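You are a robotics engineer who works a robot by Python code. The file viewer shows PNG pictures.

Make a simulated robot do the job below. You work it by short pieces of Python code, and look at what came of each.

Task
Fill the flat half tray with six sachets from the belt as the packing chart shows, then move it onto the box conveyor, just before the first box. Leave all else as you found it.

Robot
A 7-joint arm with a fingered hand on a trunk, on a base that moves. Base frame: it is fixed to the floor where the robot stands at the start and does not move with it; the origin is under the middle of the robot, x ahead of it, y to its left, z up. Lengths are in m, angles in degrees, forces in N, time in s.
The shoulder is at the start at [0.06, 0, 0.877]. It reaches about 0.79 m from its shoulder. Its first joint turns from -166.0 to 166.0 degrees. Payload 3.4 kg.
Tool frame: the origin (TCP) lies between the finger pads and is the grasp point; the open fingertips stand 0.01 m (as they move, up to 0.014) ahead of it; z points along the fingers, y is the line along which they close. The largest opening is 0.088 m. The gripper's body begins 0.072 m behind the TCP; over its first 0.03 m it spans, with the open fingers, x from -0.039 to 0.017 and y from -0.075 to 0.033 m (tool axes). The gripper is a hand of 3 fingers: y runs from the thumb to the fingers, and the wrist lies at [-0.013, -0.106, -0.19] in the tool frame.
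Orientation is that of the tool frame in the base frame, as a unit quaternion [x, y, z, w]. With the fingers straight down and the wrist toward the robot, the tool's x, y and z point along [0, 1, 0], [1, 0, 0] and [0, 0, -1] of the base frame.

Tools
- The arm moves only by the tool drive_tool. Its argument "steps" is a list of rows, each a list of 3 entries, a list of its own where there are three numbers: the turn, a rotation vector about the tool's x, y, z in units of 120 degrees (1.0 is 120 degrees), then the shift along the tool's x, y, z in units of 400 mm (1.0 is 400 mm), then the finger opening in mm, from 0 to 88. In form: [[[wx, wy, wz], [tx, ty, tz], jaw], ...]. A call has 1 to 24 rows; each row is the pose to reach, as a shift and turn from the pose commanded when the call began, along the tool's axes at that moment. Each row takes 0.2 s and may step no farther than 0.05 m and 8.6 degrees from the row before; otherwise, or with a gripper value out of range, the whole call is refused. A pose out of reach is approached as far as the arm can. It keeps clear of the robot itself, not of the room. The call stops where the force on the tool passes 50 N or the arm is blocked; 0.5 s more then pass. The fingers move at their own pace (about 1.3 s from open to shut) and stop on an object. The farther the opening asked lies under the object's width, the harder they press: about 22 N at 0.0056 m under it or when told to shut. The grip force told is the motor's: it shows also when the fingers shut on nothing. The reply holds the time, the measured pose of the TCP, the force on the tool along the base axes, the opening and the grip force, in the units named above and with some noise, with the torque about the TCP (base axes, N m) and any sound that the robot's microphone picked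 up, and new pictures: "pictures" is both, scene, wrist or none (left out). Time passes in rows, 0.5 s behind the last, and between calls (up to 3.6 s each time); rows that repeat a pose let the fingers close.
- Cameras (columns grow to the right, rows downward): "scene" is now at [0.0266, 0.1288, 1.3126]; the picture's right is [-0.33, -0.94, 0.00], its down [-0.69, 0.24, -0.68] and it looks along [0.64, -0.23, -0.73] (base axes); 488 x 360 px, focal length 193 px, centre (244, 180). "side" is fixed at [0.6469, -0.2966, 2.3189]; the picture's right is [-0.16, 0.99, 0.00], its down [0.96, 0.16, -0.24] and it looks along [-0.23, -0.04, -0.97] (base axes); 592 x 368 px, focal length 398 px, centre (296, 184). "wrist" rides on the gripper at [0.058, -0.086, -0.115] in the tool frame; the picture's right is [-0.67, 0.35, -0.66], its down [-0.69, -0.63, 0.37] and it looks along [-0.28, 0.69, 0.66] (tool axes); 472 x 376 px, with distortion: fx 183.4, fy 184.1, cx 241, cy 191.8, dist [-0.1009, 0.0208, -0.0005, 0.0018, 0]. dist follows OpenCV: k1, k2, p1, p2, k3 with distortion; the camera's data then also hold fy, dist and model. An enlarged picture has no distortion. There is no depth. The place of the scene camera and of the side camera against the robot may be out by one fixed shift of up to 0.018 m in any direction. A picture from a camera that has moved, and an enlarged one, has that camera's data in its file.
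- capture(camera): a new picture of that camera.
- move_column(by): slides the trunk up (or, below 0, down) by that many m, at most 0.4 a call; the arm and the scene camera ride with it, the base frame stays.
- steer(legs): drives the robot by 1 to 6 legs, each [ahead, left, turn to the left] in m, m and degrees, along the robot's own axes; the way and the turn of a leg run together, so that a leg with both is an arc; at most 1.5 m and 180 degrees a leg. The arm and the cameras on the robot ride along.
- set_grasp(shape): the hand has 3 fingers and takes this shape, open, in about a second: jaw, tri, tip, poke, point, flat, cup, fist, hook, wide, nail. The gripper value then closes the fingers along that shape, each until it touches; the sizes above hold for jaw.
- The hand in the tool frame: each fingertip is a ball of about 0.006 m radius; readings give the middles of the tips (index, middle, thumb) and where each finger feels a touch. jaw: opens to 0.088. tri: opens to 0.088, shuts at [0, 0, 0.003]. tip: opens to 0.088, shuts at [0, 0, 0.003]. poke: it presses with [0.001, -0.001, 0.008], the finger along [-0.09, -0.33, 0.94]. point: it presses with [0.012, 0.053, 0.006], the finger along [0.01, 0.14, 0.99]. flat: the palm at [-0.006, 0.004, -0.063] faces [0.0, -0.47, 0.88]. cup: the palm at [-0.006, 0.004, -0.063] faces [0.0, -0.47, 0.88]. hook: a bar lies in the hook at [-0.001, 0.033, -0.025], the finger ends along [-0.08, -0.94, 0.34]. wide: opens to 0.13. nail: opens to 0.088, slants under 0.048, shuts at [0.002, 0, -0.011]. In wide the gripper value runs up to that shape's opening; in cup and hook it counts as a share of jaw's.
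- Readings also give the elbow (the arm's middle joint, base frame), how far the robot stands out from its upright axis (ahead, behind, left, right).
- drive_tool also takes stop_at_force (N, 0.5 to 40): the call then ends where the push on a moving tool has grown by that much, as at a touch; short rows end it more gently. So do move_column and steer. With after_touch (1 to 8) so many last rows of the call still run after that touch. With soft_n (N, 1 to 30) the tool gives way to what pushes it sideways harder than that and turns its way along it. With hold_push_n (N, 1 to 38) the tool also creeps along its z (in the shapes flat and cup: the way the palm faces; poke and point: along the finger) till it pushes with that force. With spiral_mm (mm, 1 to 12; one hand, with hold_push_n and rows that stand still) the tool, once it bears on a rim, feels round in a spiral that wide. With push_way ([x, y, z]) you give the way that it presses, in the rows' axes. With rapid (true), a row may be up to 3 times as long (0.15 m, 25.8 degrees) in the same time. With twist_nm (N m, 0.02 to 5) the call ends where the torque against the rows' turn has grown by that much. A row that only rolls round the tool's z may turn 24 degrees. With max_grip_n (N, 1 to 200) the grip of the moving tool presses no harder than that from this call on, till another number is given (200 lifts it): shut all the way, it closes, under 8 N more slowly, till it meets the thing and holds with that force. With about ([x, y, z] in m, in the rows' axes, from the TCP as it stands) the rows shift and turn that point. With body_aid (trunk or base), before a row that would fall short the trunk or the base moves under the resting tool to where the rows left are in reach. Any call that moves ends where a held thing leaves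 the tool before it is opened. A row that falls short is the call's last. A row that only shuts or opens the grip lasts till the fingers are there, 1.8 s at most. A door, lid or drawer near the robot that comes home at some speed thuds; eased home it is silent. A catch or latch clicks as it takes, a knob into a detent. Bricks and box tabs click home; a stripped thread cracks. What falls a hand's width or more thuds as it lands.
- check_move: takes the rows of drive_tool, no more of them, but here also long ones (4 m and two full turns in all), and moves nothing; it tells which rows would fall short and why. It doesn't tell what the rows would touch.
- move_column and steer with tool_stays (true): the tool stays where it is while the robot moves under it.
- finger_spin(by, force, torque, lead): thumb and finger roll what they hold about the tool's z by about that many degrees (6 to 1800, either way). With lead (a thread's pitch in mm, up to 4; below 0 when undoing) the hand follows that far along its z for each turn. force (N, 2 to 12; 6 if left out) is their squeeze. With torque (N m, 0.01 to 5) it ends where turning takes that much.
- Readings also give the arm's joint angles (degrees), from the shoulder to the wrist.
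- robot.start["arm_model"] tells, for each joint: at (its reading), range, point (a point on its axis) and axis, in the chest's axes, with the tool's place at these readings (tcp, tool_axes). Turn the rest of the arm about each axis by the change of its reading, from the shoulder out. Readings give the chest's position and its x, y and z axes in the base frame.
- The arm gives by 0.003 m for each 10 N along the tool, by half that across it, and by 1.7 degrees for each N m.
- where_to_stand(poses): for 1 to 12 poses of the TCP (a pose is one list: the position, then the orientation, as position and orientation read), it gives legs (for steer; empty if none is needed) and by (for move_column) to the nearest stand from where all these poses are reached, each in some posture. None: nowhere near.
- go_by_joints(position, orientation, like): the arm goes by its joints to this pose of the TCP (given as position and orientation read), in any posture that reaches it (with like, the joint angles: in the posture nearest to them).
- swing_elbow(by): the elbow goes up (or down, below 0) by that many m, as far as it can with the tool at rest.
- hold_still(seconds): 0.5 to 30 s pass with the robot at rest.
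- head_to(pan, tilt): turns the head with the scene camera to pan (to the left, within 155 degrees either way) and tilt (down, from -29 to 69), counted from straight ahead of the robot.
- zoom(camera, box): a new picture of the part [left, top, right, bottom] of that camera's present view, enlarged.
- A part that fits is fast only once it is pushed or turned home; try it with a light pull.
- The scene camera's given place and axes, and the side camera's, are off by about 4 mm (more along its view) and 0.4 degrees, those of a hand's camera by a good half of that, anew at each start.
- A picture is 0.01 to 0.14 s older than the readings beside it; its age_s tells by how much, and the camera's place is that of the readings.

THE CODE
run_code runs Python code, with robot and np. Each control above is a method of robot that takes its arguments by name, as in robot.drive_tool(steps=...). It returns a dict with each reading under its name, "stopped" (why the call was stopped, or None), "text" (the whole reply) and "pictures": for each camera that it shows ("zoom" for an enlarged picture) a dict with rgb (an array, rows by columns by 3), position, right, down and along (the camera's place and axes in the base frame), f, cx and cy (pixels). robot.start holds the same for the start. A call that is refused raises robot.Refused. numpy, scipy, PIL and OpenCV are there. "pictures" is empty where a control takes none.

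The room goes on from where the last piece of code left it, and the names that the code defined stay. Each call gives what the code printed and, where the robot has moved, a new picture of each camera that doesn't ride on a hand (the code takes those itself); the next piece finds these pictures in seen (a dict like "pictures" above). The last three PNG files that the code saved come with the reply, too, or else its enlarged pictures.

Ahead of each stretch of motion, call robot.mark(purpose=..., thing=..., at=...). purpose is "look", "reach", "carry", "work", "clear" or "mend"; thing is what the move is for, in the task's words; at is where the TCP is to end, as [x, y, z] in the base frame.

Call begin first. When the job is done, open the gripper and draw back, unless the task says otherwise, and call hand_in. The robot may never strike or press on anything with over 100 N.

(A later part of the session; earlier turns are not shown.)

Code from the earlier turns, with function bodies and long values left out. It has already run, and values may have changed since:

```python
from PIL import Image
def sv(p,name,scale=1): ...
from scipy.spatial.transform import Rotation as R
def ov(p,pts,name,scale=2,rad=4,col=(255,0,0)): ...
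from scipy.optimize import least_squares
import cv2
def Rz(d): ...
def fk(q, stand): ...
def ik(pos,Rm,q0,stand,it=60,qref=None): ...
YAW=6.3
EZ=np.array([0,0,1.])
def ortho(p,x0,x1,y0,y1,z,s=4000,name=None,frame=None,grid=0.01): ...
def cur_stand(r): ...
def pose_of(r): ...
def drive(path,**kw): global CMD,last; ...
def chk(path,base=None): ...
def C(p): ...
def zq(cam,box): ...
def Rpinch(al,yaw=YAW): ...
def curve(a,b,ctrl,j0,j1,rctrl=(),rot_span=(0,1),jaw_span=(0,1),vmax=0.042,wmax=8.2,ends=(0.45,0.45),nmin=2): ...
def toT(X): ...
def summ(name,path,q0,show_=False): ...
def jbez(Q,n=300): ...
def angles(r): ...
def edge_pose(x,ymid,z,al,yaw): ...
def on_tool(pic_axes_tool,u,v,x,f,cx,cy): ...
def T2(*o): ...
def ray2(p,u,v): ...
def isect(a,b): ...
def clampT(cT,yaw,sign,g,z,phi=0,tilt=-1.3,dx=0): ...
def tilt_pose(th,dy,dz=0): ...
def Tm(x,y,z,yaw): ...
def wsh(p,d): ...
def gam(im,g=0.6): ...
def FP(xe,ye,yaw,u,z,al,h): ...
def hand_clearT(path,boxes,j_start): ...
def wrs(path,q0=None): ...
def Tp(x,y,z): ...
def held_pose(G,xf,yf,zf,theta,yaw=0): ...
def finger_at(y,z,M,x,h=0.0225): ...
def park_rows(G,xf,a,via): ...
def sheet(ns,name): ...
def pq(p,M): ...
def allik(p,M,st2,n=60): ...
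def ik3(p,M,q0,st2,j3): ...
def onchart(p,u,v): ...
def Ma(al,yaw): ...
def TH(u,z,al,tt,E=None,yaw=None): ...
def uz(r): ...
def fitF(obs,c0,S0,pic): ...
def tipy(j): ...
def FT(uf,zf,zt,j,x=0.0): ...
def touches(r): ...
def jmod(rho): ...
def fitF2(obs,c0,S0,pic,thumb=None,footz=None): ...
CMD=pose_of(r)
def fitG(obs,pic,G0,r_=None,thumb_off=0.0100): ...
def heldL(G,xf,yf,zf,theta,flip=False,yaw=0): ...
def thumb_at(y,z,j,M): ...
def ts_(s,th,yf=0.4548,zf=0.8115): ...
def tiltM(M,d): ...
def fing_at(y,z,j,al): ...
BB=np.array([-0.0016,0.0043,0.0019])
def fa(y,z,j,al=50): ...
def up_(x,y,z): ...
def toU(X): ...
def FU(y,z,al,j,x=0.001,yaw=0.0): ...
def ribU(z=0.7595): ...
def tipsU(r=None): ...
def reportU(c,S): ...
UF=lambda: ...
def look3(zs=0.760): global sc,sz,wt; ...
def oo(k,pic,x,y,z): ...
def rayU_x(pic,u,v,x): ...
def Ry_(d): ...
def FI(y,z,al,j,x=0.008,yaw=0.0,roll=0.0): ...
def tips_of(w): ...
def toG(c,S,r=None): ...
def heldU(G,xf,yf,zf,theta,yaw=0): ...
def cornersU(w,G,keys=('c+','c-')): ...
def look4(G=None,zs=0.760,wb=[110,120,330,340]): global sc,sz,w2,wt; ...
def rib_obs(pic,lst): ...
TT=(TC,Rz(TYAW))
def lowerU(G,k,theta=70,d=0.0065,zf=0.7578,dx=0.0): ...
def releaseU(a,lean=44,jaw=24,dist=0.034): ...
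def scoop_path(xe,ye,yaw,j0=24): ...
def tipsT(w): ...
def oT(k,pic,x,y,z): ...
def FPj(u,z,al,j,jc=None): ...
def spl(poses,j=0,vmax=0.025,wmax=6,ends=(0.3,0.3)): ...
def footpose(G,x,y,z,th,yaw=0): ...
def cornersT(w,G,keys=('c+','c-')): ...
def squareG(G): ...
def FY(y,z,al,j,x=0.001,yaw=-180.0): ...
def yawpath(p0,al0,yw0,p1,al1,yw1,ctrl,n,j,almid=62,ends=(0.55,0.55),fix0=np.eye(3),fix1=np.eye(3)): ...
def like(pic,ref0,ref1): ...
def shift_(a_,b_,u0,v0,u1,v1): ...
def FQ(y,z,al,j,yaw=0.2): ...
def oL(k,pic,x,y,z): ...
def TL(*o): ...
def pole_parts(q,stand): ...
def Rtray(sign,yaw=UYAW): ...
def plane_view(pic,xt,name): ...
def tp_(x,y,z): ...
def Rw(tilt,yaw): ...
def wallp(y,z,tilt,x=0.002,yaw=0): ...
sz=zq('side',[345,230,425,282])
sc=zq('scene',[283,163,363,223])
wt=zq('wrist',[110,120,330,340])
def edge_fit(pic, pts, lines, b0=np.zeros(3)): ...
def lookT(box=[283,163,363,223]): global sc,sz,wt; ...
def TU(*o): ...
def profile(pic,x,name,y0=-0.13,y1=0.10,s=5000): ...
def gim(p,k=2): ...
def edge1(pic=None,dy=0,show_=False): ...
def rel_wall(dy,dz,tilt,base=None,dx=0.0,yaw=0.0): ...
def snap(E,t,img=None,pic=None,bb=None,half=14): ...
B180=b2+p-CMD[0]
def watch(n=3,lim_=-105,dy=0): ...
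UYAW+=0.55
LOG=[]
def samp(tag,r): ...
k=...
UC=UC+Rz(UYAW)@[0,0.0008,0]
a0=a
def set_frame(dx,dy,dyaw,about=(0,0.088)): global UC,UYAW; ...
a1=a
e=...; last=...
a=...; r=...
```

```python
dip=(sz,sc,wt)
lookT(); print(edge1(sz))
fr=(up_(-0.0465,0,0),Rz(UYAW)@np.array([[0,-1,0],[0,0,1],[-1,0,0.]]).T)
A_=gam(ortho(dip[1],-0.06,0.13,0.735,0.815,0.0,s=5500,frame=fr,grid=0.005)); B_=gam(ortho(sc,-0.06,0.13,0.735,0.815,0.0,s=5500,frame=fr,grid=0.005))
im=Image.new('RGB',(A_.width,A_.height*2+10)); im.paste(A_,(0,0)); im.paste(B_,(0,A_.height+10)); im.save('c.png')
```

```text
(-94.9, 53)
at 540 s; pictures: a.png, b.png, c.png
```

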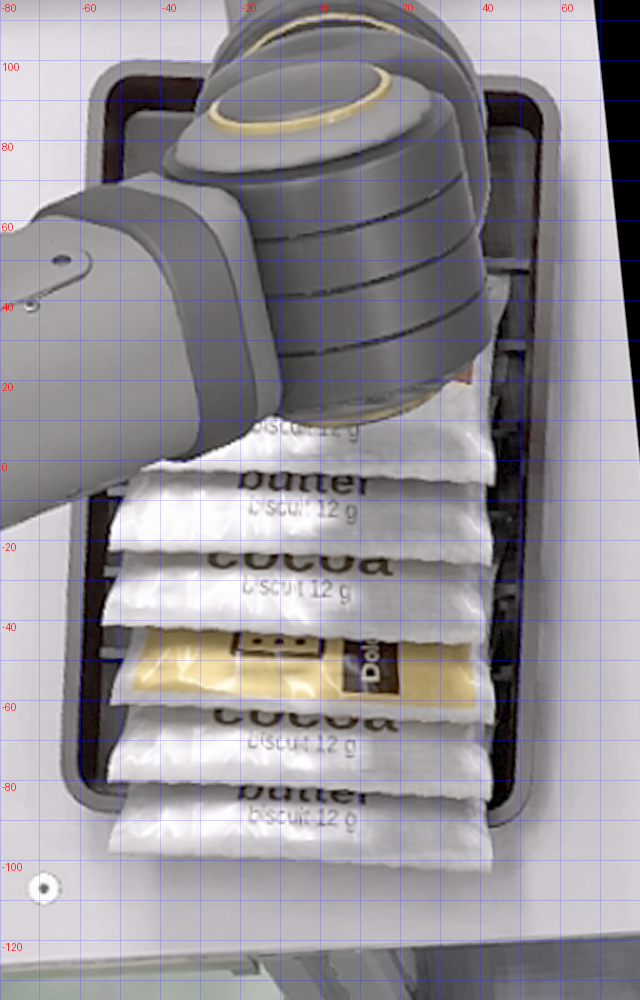

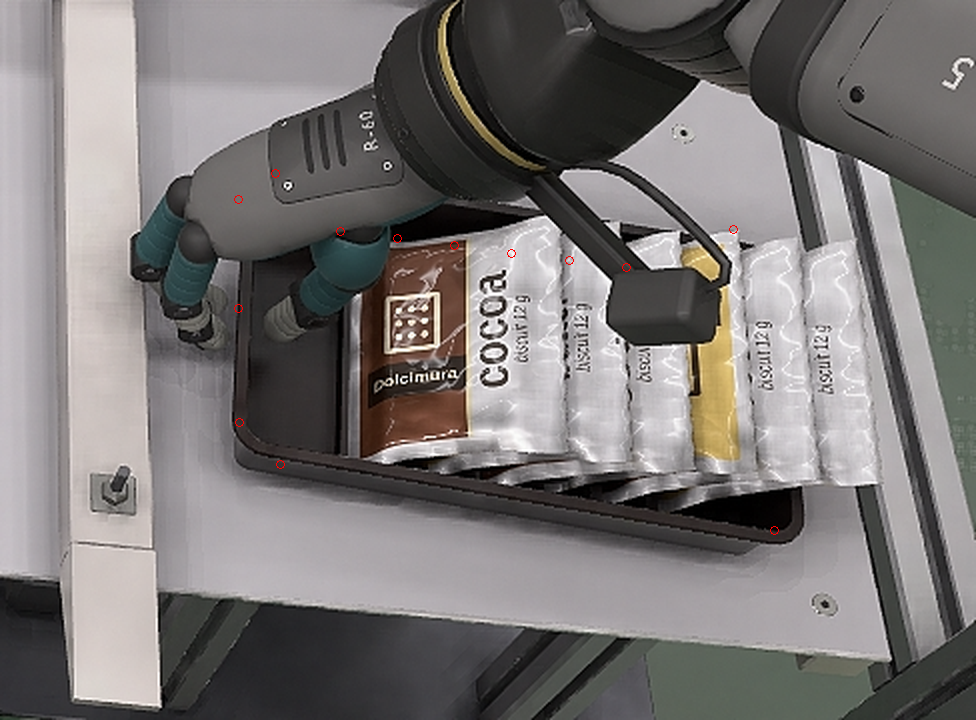

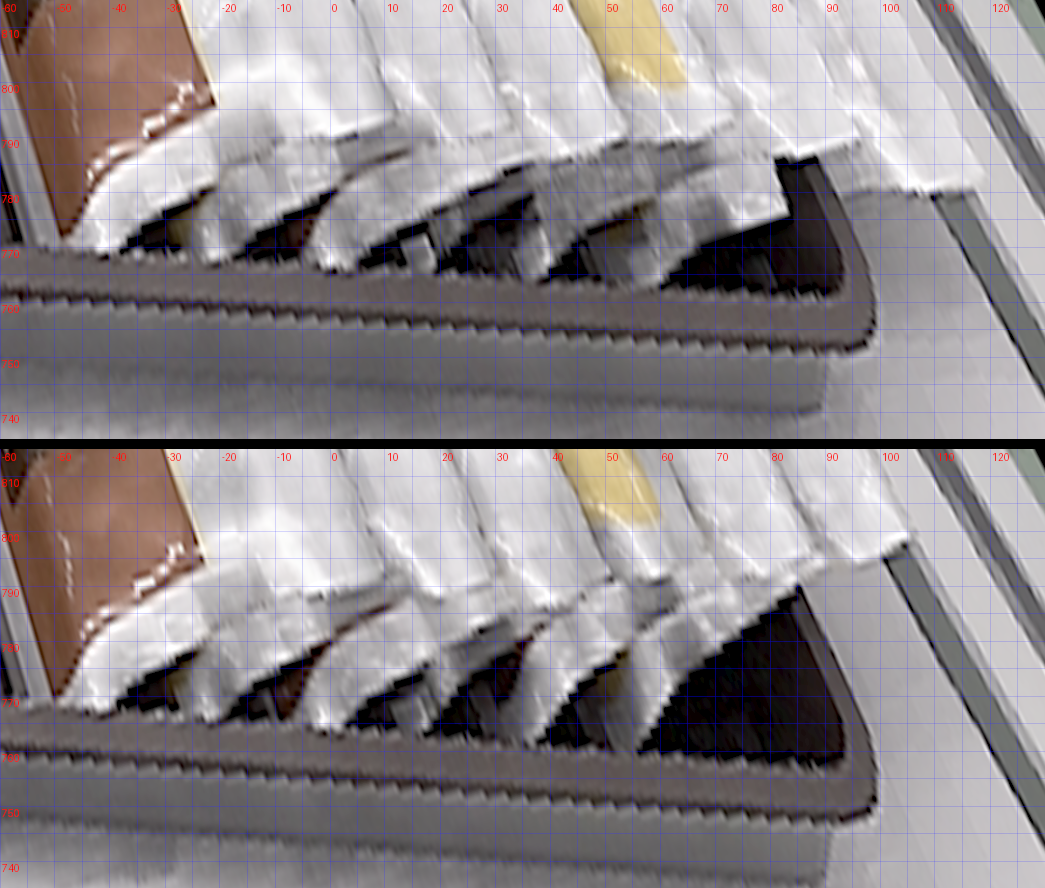

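```python
def tray_fit(pic=None,show_=False):
    """fit tray frame from the rim's outer edges in the side picture (z=0.780)"""
    global UC,UYAW
    for it in range(3):
        s=4000; im=np.array(ortho(pic,-0.075,0.075,-0.105,0.105,0.780,s=s,frame=UF(),grid=0)).astype('f4').mean(2); im=cv2.GaussianBlur(im,(0,0),1.0)
        A=[];B=[]
        def scan(P0,n):
            t=np.arange(-0.007,0.007,0.00025); P=np.array(P0)+t[:,None]*np.array(n)
            v=cv2.remap(im,((P[:,0]+0.075)*s-.5).astype('f4')[None],((0.105-P[:,1])*s-.5).astype('f4')[None],cv2.INTER_LINEAR)[0]
            g=np.gradient(v); i=np.argmax(g)
            return (t[i],g[i],v[-4:].mean())
        for sx in (-1,1):
            for y in np.arange(-0.075,0.076,0.005):
                t,g,o=scan((sx*0.0585,y),(sx,0))
                if g>7 and o>150: A.append([sx,0,-sx*y,1,0]); B.append(t)
        for x in np.arange(-0.044,0.045,0.004):
            t,g,o=scan((x,0.0935),(0,1))
            if g>7 and o>150: A.append([0,1,x,0,0]); B.append(t)
        A=np.array(A,float)[:,:4];B=np.array(B)
        so=least_squares(lambda v:np.r_[(A@v-B)/0.0004,v[3]/0.001,v[1]/0.02],np.zeros(4),loss='cauchy'); v=so.x
        UC=UC+Rz(UYAW)@[v[0],v[1],0]; UYAW+=np.degrees(v[2])
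    print('tray T',(toT(UC)[:2]*1000).round(1),'yaw',round(UYAW,2),'n',len(B),int(A[:,1].sum()),'grow',round(v[3]*1000,1))
UYAW-=2.4
sz=zq('side',[335,222,425,288]); tray_fit(sz); print(edge1(sz))
gam(ortho(sz,-0.12,0.10,-0.14,0.17,0.752,s=3200,frame=TT)).save('a.png')
s2=zq('scene',[250,195,362,245]); gim(s2).save('b.png')
print(robot.start['arm_model'] if 0 else '',last['text'][-420:])
```

```text
tray T [ 3. -1.] yaw 0.96 n 25 9 grow -2.2
(-99.6, 105)
 : [57.5, 73.6, 62.2, 98.6, 139.4, -51.6, 97.0]
elbow: [0.2874, -0.1285, 1.1102]
joints allow a turn about the tool's z of: [70.0, -360.0]
trunk travel left (down, up): [-0.526, 0.064]
robot x, y, heading: [0.0641, 0.0746, 0.1]
stands out: [0.518, 0.28, 0.279, 0.279]
chest position: [0.0653, 0.0724, 1.053]
chest axes: [[1.0, -0.0001, 0.0001], [0.0001, 1.0, -0.0001], [-0.0001, 0.0001, 1.0]]
head pan, tilt: [11.9, 57.9]
at 540 s; pictures: a.png, b.png
```

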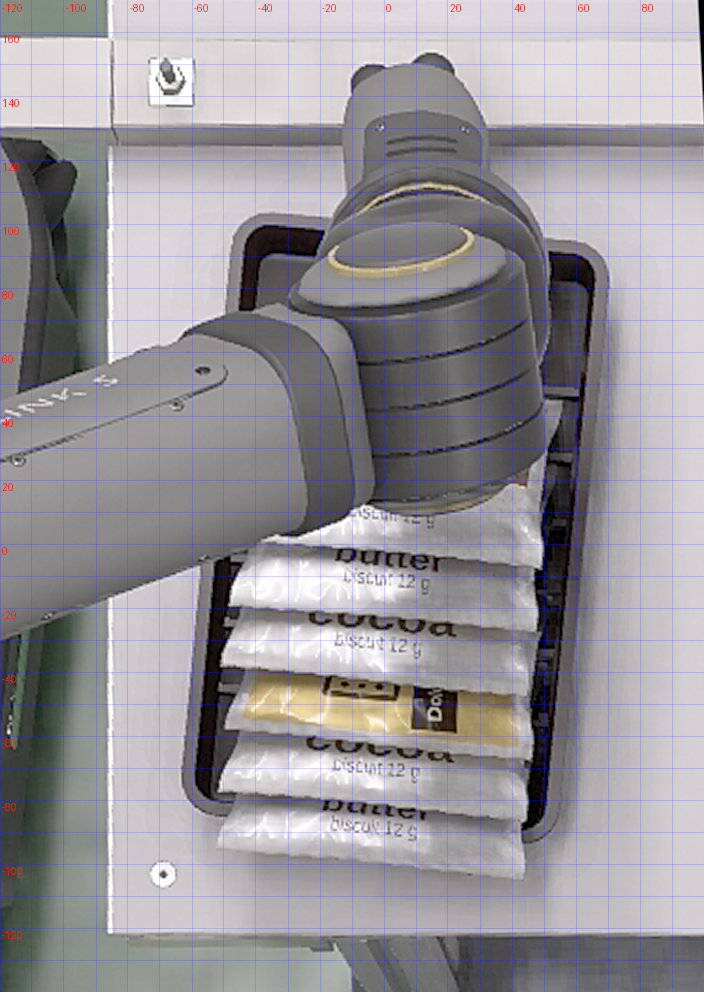

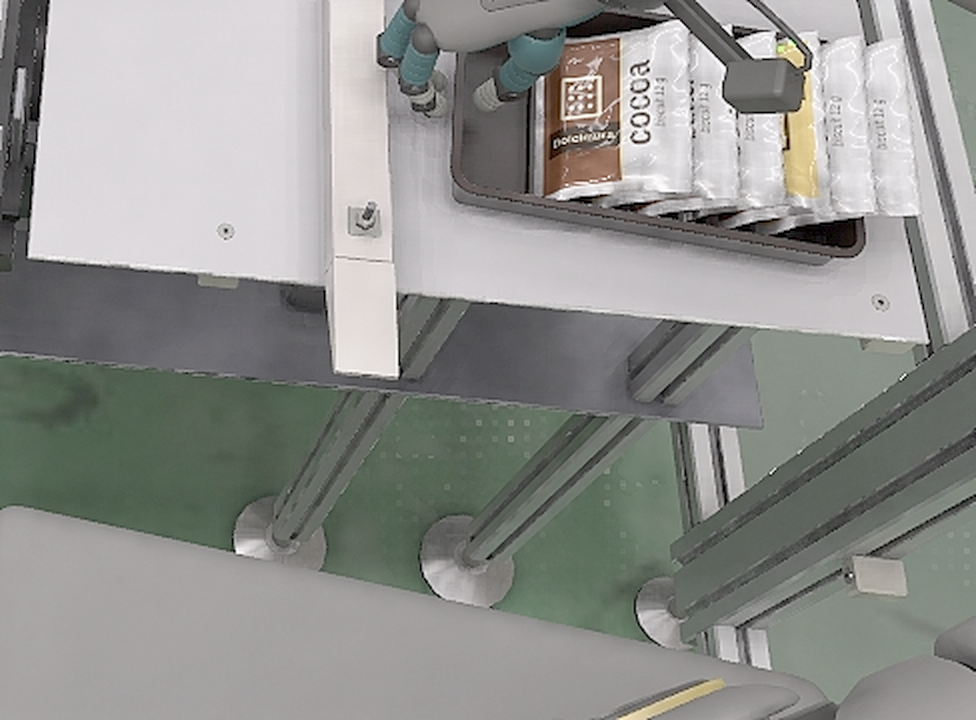

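```python
def tipsC(w=None,ft=None):
    w=w or CMD; return [w[0]+B180+w[1]@np.array(t) for t in (ft or last['fingertips'])]
print([(toU(t)*1000).round(1) for t in tipsC()],[(toT(t)*1000).round(1) for t in tipsC()])
st_=cur_stand(last); q0=np.array(last['joint angles'])
Rpush=Rz(YAW-180-5.7)@np.diag([1.,-1,-1])
for x in (0.072,-0.002):
    q,e=ik(tp_(x,-0.025,0.78)-B180,Rpush,q0,st_); P=fk(q,st_)[2]; print('push',x,q.round(0),round(e,4),'elb',P[3].round(3),'wr',P[5].round(3))
RW3=Rpinch(-30,YAW-90); print(RW3.round(2))
poses=[tp_(-0.112,-0.026,0.766),tp_(-0.16,-0.026,0.75),tp_(-0.112,0.1,0.85),tp_(-0.112,0.228,0.766)]
for bx,dz in ((-0.15,0),(-0.2,0),(-0.25,0),(-0.2,-0.1),(-0.25,-0.1)):
    s2=(bx,st_[1],st_[2],st_[3]+dz); print('base',bx,dz)
    for j3 in (0,30,60):
        out=[]; q=np.array([20,60,j3,90,0,-60,0.])
        for X in poses:
            q,e=ik3(X,RW3,q,s2,j3); P=fk(q,s2)[2]; out.append((q.round(0).astype(int).tolist(),round(e,3),P[3].round(2).tolist()))
        print('  ',out[0],out[3])
print(fk(q0,st_)[2][:3].round(3) if hasattr(fk(q0,st_)[2],'round') else fk(q0,st_)[2][:3])
print(robot.where_to_stand(poses=[list(map(float,X))+list(map(float,R.from_matrix(RW3).as_quat())) for X in poses])['text'])
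```

```text
[array([ -7.1, 100.7, 767.8]), array([  6.2, 102.3, 768.2]), array([  0.6,  77.7, 771. ])] [array([  5.3,  99.9, 767.8]), array([ 18.7, 100.3, 768.2]), array([ 10.8,  76.3, 771. ])]
push 0.072 [ 54.  85.  65.  63. 146. -72.  81.] 0.0 elb [ 0.303 -0.122  1.063] wr [ 0.601 -0.131  0.968]
push -0.002 [ 71.  79.  64.  88. 145. -64.  83.] 0.0 elb [ 0.24  -0.162  1.09 ] wr [ 0.527 -0.139  0.968]
[[ 0.11  0.5   0.86]
 [-0.99  0.05  0.1 ]
 [ 0.   -0.87  0.5 ]]
base -0.15 0
   ([24, 78, 0, 100, -31, -82, 181], np.float64(0.0), [0.15, -0.04, 1.07]) ([-27, 78, 0, 105, 21, -86, 181], np.float64(0.0), [0.14, 0.19, 1.07])
   ([59, 88, 30, 100, -55, -61, 157], np.float64(0.0), [0.06, -0.14, 1.03]) ([11, 88, 30, 105, -10, -89, 148], np.float64(0.0), [0.17, 0.04, 1.03])
   ([124, 154, 60, 100, -92, 10, 113], np.float64(0.0), [-0.12, -0.03, 0.81]) ([69, 148, 60, 105, -61, -50, 90], np.float64(0.04), [-0.02, -0.03, 0.82])
base -0.2 0
   ([21, 80, 0, 90, -28, -74, 185], np.float64(0.0), [0.11, -0.02, 1.06]) ([-23, 79, 0, 96, 17, -78, 178], np.float64(0.0), [0.1, 0.17, 1.07])
   ([51, 88, 30, 90, -50, -58, 163], np.float64(0.0), [0.04, -0.12, 1.03]) ([9, 88, 30, 96, -9, -80, 150], np.float64(0.0), [0.12, 0.05, 1.03])
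   ([79, 118, 60, 90, -75, -27, 139], np.float64(0.0), [-0.07, -0.14, 0.92]) ([44, 123, 60, 96, -43, -61, 110], np.float64(0.0), [0.03, -0.05, 0.9])
base -0.25 0
   ([18, 84, 0, 76, -27, -66, 189], np.float64(0.0), [0.06, -0.01, 1.04]) ([-20, 82, 0, 84, 15, -69, 176], np.float64(0.0), [0.06, 0.16, 1.06])
   ([43, 91, 30, 76, -49, -52, 169], np.float64(0.0), [0.01, -0.09, 1.02]) ([7, 89, 30, 84, -8, -71, 151], np.float64(0.0), [0.07, 0.06, 1.03])
   ([64, 112, 60, 76, -72, -30, 150], np.float64(0.0), [-0.06, -0.13, 0.94]) ([32, 115, 60, 84, -35, -59, 121], np.float64(0.0), [0.02, -0.03, 0.93])
base -0.2 -0.1
   ([21, 59, 0, 107, -29, -71, 187], np.float64(0.0), [0.09, -0.02, 1.06]) ([-23, 58, 0, 112, 17, -74, 177], np.float64(0.0), [0.08, 0.16, 1.06])
   ([50, 67, 30, 107, -41, -57, 166], np.float64(0.0), [0.03, -0.11, 1.03]) ([8, 65, 30, 112, 3, -78, 152], np.float64(0.0), [0.11, 0.05, 1.04])
   ([79, 96, 60, 107, -48, -32, 131], np.float64(0.0), [-0.06, -0.18, 0.91]) ([40, 98, 60, 112, -21, -71, 113], np.float64(0.0), [0.08, -0.07, 0.9])
base -0.25 -0.1
   ([18, 64, 0, 94, -28, -63, 190], np.float64(0.0), [0.05, -0.01, 1.04]) ([-20, 61, 0, 101, 15, -66, 175], np.float64(0.0), [0.04, 0.16, 1.05])
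   ([44, 70, 30, 94, -40, -51, 169], np.float64(0.0), [0.01, -0.09, 1.01]) ([8, 68, 30, 101, 2, -69, 152], np.float64(0.0), [0.06, 0.05, 1.02])
   ([67, 94, 60, 94, -48, -31, 139], np.float64(0.0), [-0.06, -0.16, 0.92]) ([34, 94, 60, 101, -17, -65, 118], np.float64(0.0), [0.04, -0.05, 0.92])
[[0.126 0.072 0.9  ]
 [0.126 0.071 1.053]
 [0.166 0.008 1.075]]
legs: [[-0.15, 0.0, 0.0]]
by: 0.0
at 540 s; pictures: scene, side
```

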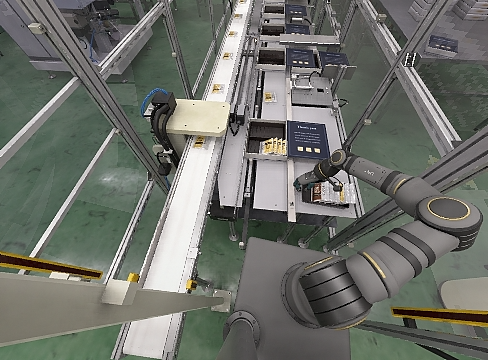

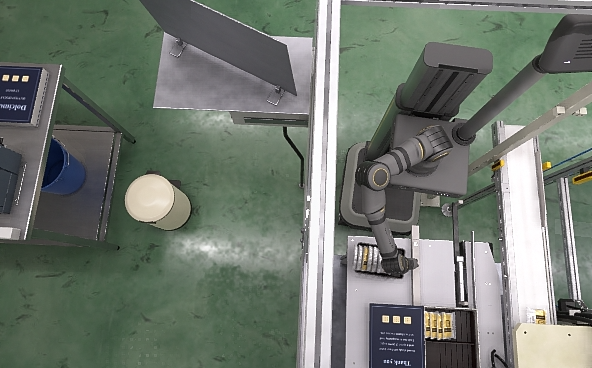

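```python
def pushp(xb,z=0.7768,y=-0.0255):
    mid=np.array([0.0026,-0.0005,0.0025]); return (tp_(xb,y,z)-Rpush@mid-B180,Rpush)
a=CMD; up=[(a[0]+EZ*0.005,a[1],13),(a[0]+EZ*0.014,a[1],13),(a[0]+EZ*0.026,a[1],13)]
st0=pushp(0.0725)
mv=curve(up[-1][:2],st0,[up[-1][0]+TT[1]@[0.03,-0.005,0.03],tp_(0.088,0.0,0.835)-B180,st0[0]+TT[1]@[0.006,0,0.025]],13,40,vmax=0.035,ends=(0.5,0.2),jaw_span=(0.1,0.7))
path=up+mv
SBX=[((-0.052,-0.11,0.78),(0.052,0.0,0.806)),((-0.05,0.0,0.78),(0.055,0.02,0.795)),((0.055,-0.095,0.75),(0.064,0.03,0.78)),((0.06,0.03,0.75),(0.070,0.09,0.78))]
keepBB=BB; BB=B180; print(hand_clearT(path,SBX,11)); BB=keepBB
print(chk(path)); summ('p',path,np.array(last['joint angles'])); wrs(path)
robot.mark(purpose='reach',thing='half tray: its far side, to slide it to the table edge',at=st0[0].tolist())
r=drive(path,max_grip_n=2)
print(touches(r),r['fingertips'],[(toT(t)*1000).round(1) for t in tipsC()])
sz=zq('side',[335,222,425,288]); tray_fit(sz); print(edge1(sz))
sc=zq('scene',[283,158,363,218]); ov(C(sc),tipsC()+[up_(0.0585,y,0.78) for y in (-0.08,0,0.08)],'b.png')
wt=zq('wrist',[110,120,330,340]); p,M=pose_of(r); bb=CMD[0]+B180-p
ov(wsh(wt,bb),[up_(x,y,0.78) for x in (-0.0585,0.0585) for y in (-0.08,-0.04,0,0.04,0.08)]+tipsC(),'c.png')
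```

```text
[35 36 38 31 28 19 15 14  4  2]
every row is in reach
fingertips at the last pose, as now bent (base frame): [[0.586, -0.014, 0.773], [0.6, -0.014, 0.773], [0.591, -0.038, 0.774]]
p 10 end [ 54.  85.  65.  62. 146. -73.  81.] lim 18 err 0.0000 pole 0.251 self 0.061 dq 9
min wrist y -0.131, elbow y -0.128
{'time_s': 542.4, 'position': [0.5912, -0.0237, 0.7756], 'orientation': [-0.004, 1.0, -0.002, 0.002], 'ft_force': [0.3, 0.1, 0.2], 'gripper_width': 0.0398, 'grasp_force': 0.0, 'joint angles': [54.1, 87.0, 67.5, 61.3, 142.6, -73.1, 81.9], 'stopped': None}
[None, None, None] [[0.0043, 0.0257, 0.0033], [-0.0095, 0.0261, 0.0031], [-0.0003, -0.0268, 0.0021]] [array([ 73.4,   0.7, 776. ]), array([ 87.2,  -0.2, 776.2]), array([ 72.8, -52. , 777.2])]
tray T [ 5.3 -1.3] yaw 1.0 n 53 23 grow 0.0
(-107.1, 6)
at 542 s; pictures: scene, side, b.png, c.png
```

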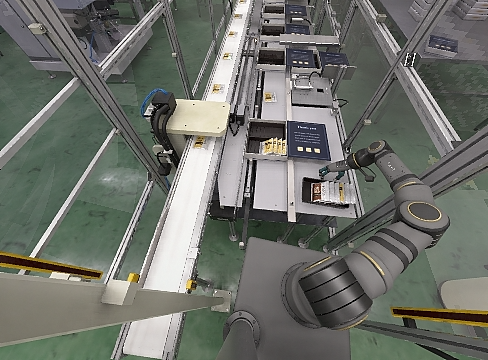

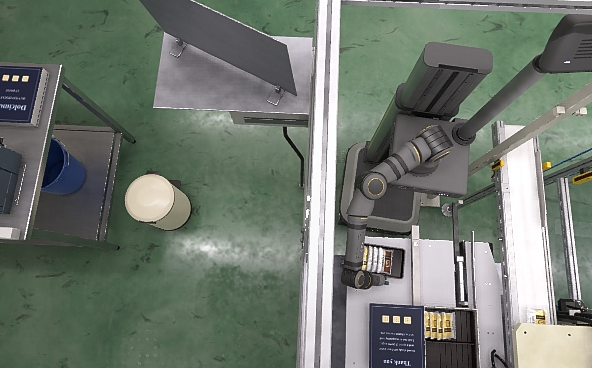

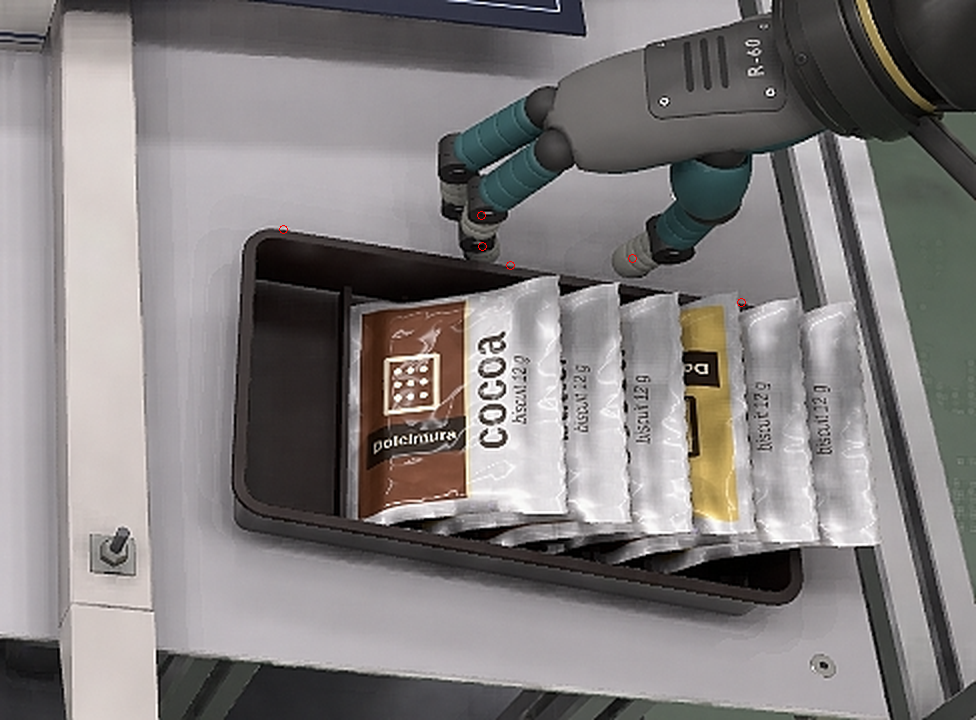

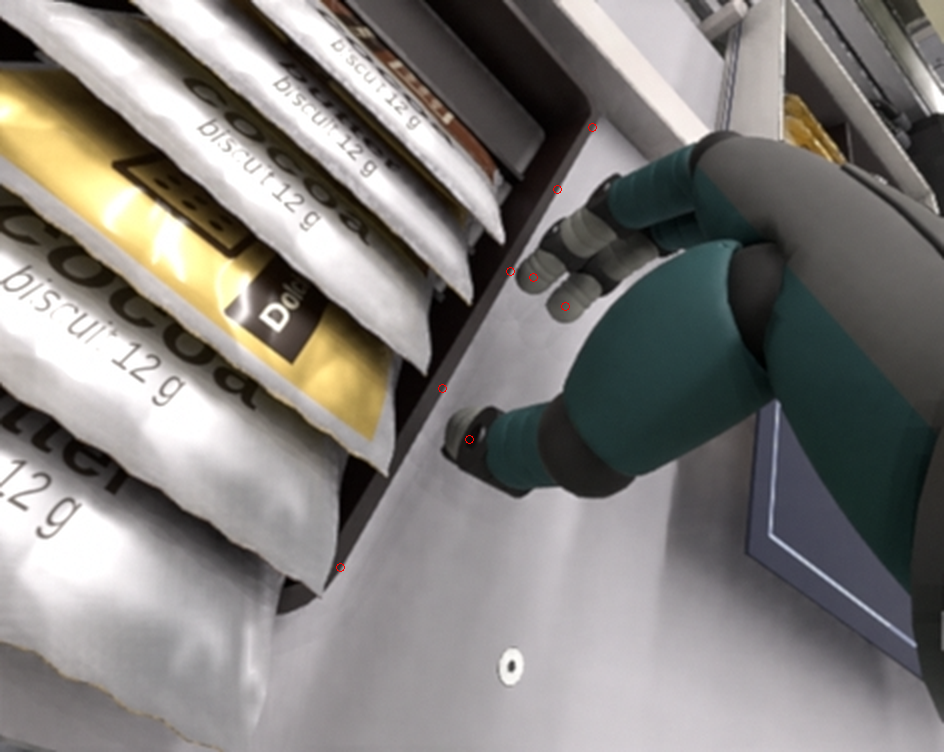

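```python
robot.mark(purpose='work',thing='half tray: slide it to the near table edge',at=pushp(-0.001)[0].tolist())
r=drive([(*pushp(x),40) for x in (0.0690,0.057,0.044,0.038)],max_grip_n=2)
s_a=zq('scene',[283,163,363,223]); w_a=zq('wrist',[60,110,330,370]); t_a=touches(r)
r=drive([(*pushp(0.040),40)])
s_b=zq('scene',[283,163,363,223]); print(t_a,touches(r))
sz=zq('side',[335,222,425,288]); UC=tp_(-0.026,-0.001,0); UYAW=5.5; tray_fit(sz)
sv(s_a,'a.png',2); sv(s_b,'b.png',2); sv(w_a,'c.png',2)
```

```text
{'time_s': 543.7, 'position': [0.5587, -0.0273, 0.7781], 'orientation': [-0.004, 1.0, -0.002, 0.003], 'ft_force': [0.0, 1.5, 0.1], 'gripper_width': 0.0398, 'grasp_force': 0.2, 'joint angles': [62.3, 84.0, 67.0, 74.3, 142.1, -68.9, 83.6], 'stopped': None}
{'time_s': 544.8, 'position': [0.5602, -0.028, 0.7771], 'orientation': [-0.004, 1.0, -0.002, 0.002], 'ft_force': [-0.4, 0.6, 0.0], 'gripper_width': 0.0398, 'grasp_force': 0.0, 'joint angles': [61.9, 84.2, 67.0, 73.4, 142.2, -69.3, 83.4], 'stopped': None}
[None, None, None] [None, None, None]
tray T [-29.8  -3.9] yaw 5.12 n 23 23 grow 0.0
at 545 s; pictures: scene, side, a.png, b.png, c.png
```

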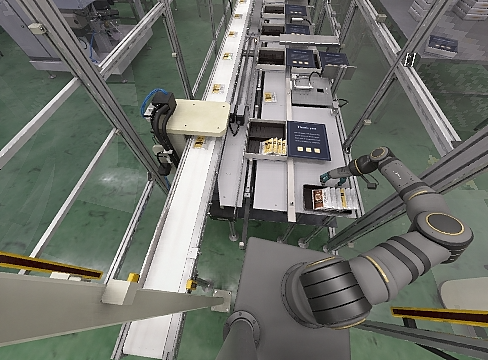

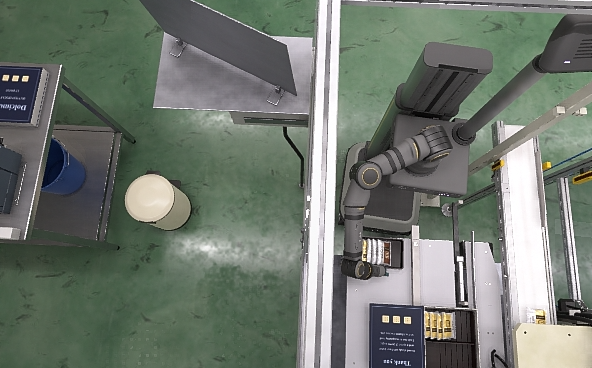

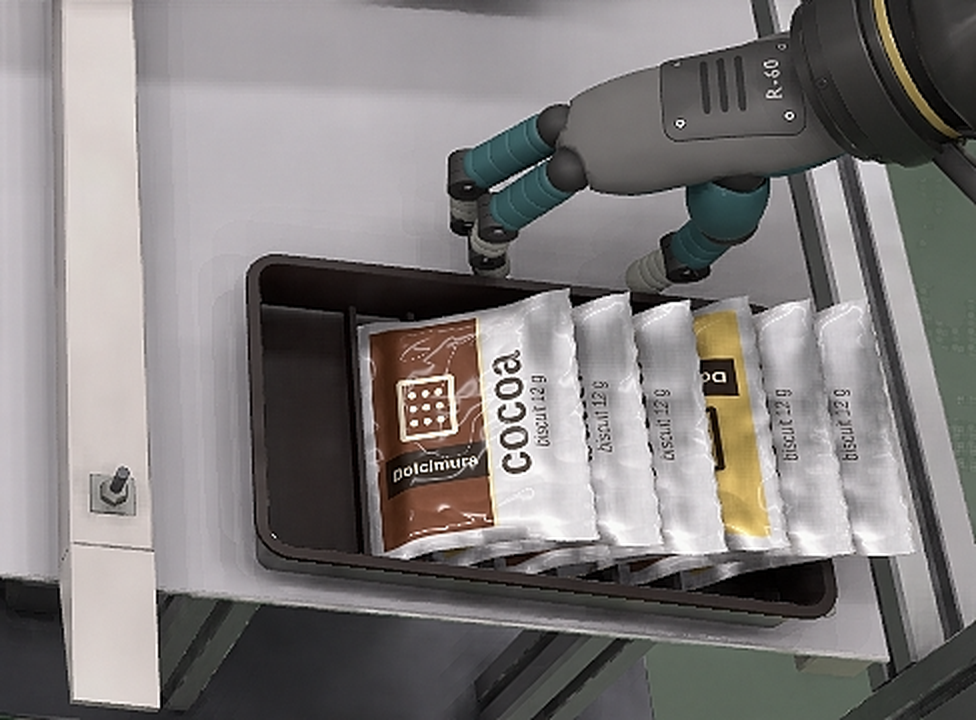

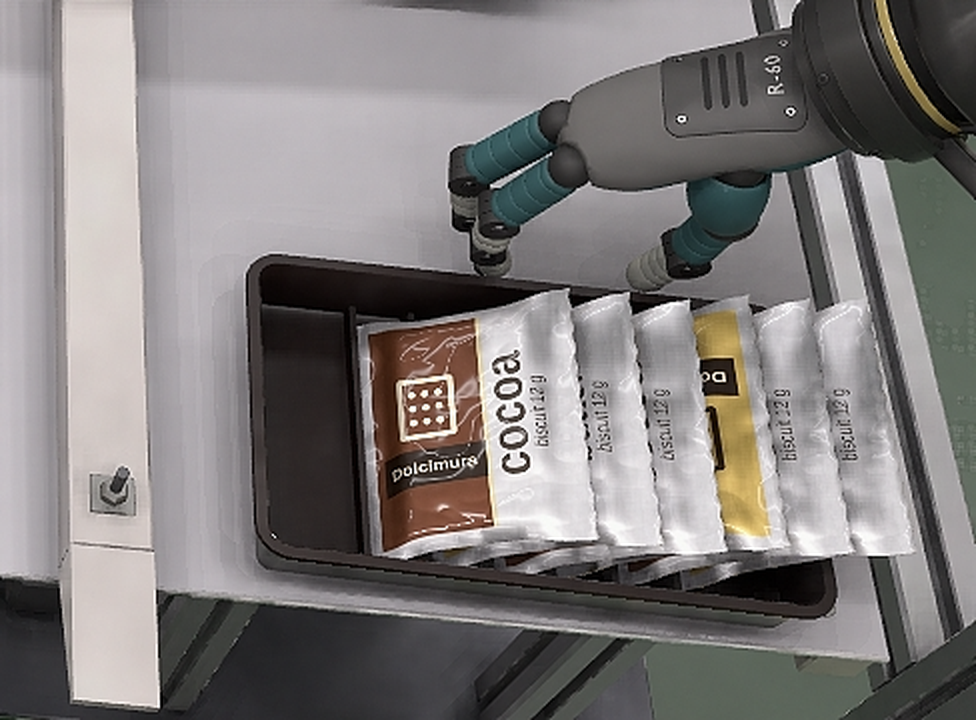

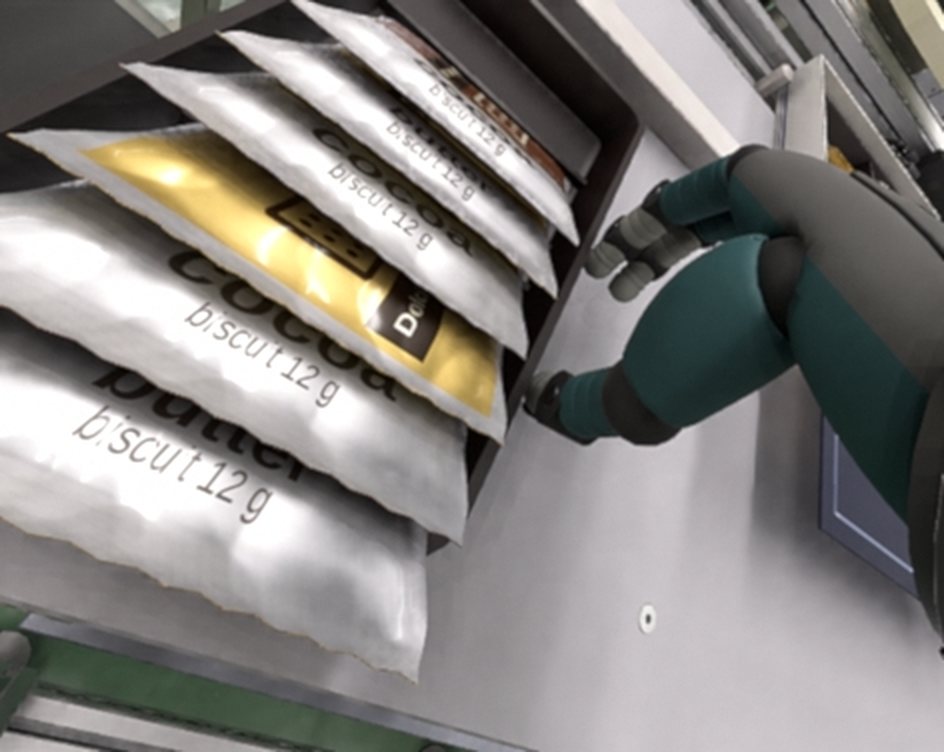

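```python
def tray_fit2(pics,z=0.780,thr=6):
    """pics: list of (picture, edges) ; edges from 'n','f','p' (near, far, +y)"""
    global UC,UYAW
    for it in range(3):
        A=[];B=[]
        for pic,edges in pics:
            s=4000; im=np.array(ortho(pic,-0.075,0.075,-0.105,0.105,z,s=s,frame=UF(),grid=0)).astype('f4').mean(2); im=cv2.GaussianBlur(im,(0,0),1.0)
            def scan(P0,n):
                t=np.arange(-0.007,0.007,0.00025); P=np.array(P0)+t[:,None]*np.array(n)
                v=cv2.remap(im,((P[:,0]+0.075)*s-.5).astype('f4')[None],((0.105-P[:,1])*s-.5).astype('f4')[None],cv2.INTER_LINEAR)[0]
                g=np.gradient(v); i=np.argmax(g); return (t[i],g[i],v[-4:].mean())
            for sx,k in ((-1,'n'),(1,'f')):
                if k in edges:
                    for y in np.arange(-0.075 if k=='n' or pic['position'][2]>2 else 0.02,0.079,0.004):
                        t,g,o=scan((sx*0.0585,y),(sx,0))
                        if g>thr and o>120: A.append([sx,0,-sx*y]); B.append(t)
            if 'p' in edges:
                for x in np.arange(-0.044,0.045,0.004):
                    t,g,o=scan((x,0.0935),(0,1))
                    if g>thr and o>120: A.append([0,1,x]); B.append(t)
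        A=np.array(A,float);B=np.array(B)
        so=least_squares(lambda v:np.r_[(A@v-B)/0.0004,v[:2]/0.02],np.zeros(3),loss='cauchy'); v=so.x
        UC=UC+Rz(UYAW)@[v[0],v[1],0]; UYAW+=np.degrees(v[2])
    print('tray T',(toT(UC)[:2]*1000).round(1),'yaw',round(UYAW,2),'n',len(B),int(A[:,1].sum()),'med res',np.median(np.abs(A@v-B)).round(5))
tray_fit2([(sz,'p'),(s_b,'fp')])
gam(ortho(s_b,-0.12,0.07,-0.125,0.125,0.780,s=3600,frame=TT)).save('a.png')
gam(ortho(sz,-0.12,0.07,-0.125,0.125,0.780,s=3600,frame=TT)).save('b.png')
print([(toT(t)*1000).round(1) for t in tipsC()])
```

```text
tray T [-25.7  -3.1] yaw 4.77 n 61 46 med res 0.00028
[array([ 40.9,   0.7, 776. ]), array([ 54.7,  -0.2, 776.2]), array([ 40.3, -52. , 777.2])]
at 545 s; pictures: a.png, b.png
```

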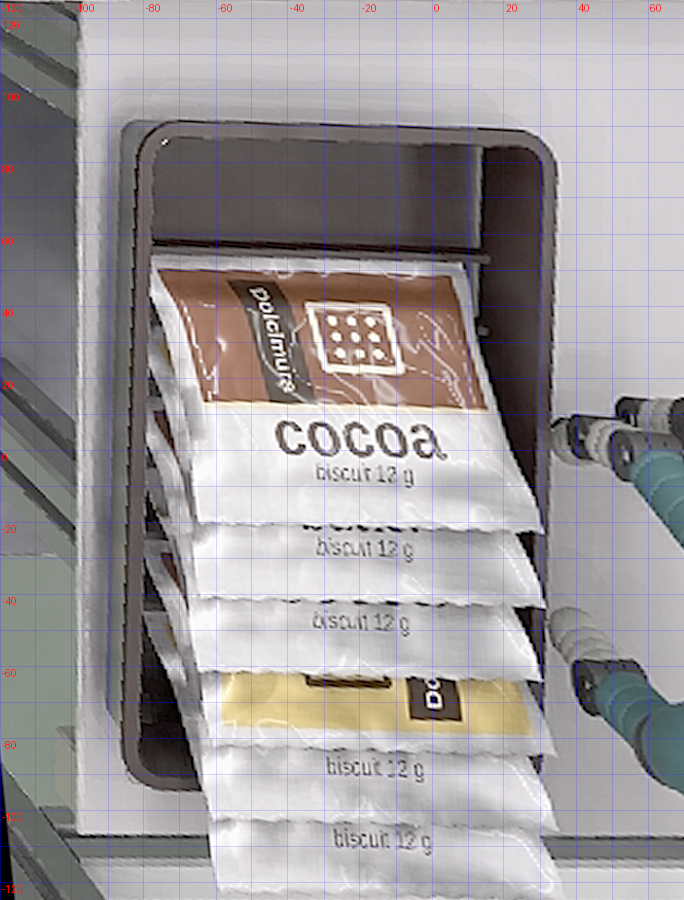

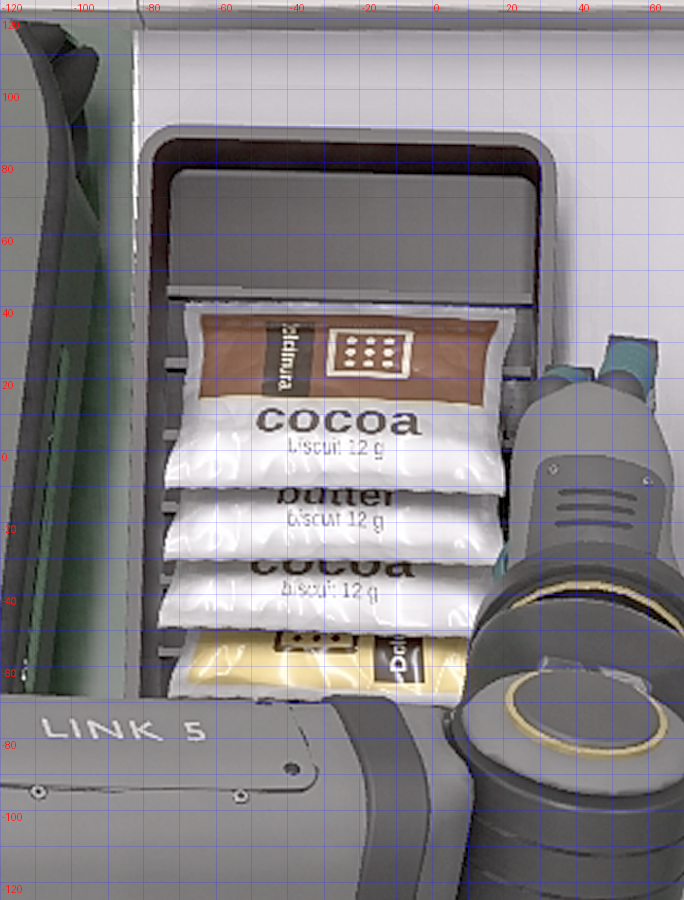

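```python
Rp0=Rpush
path=[]
for x,dy in ((0.0365,0.3),(0.026,0.8),(0.013,1.3),(0.003,1.4),(-0.001,1.4),(-0.001,1.4)):
    Rpush=Rz(dy)@Rp0; path.append((*pushp(x,y=-0.0265),40))
path+=[(*pushp(0.004,z=0.779,y=-0.0265),40),(*pushp(0.008,z=0.797,y=-0.0255),40),(*pushp(0.006,z=0.826,y=-0.02),40),(*pushp(0.0,z=0.85,y=-0.01),40)]
print(chk(path)); wrs(path)
r=drive(path,max_grip_n=2)
sc=zq('scene',[283,168,373,235]); sz=zq('side',[335,215,425,281]); UC=tp_(-0.065,-0.003,0); UYAW=6.2; tray_fit2([(sz,'pf'),(sc,'fp')])
sv(sc,'a.png',2); gam(ortho(sz,-0.15,0.04,-0.125,0.125,0.752,s=3600,frame=TT)).save('b.png')
```

```text
every row is in reach
fingertips at the last pose, as now bent (base frame): [[0.511, 0.009, 0.846], [0.525, 0.009, 0.846], [0.518, -0.044, 0.847]]
min wrist y -0.139, elbow y -0.163
{'time_s': 547.3, 'position': [0.5194, -0.0172, 0.8484], 'orientation': [-0.017, 1.0, -0.003, -0.001], 'ft_force': [-0.1, -0.1, -0.1], 'gripper_width': 0.0399, 'grasp_force': 0.2, 'joint angles': [72.0, 72.2, 72.9, 89.8, 147.0, -70.9, 88.5], 'stopped': None}
tray T [-67.   -4.7] yaw 6.24 n 55 35 med res 0.00021
at 547 s; pictures: scene, side, a.png, b.png
```

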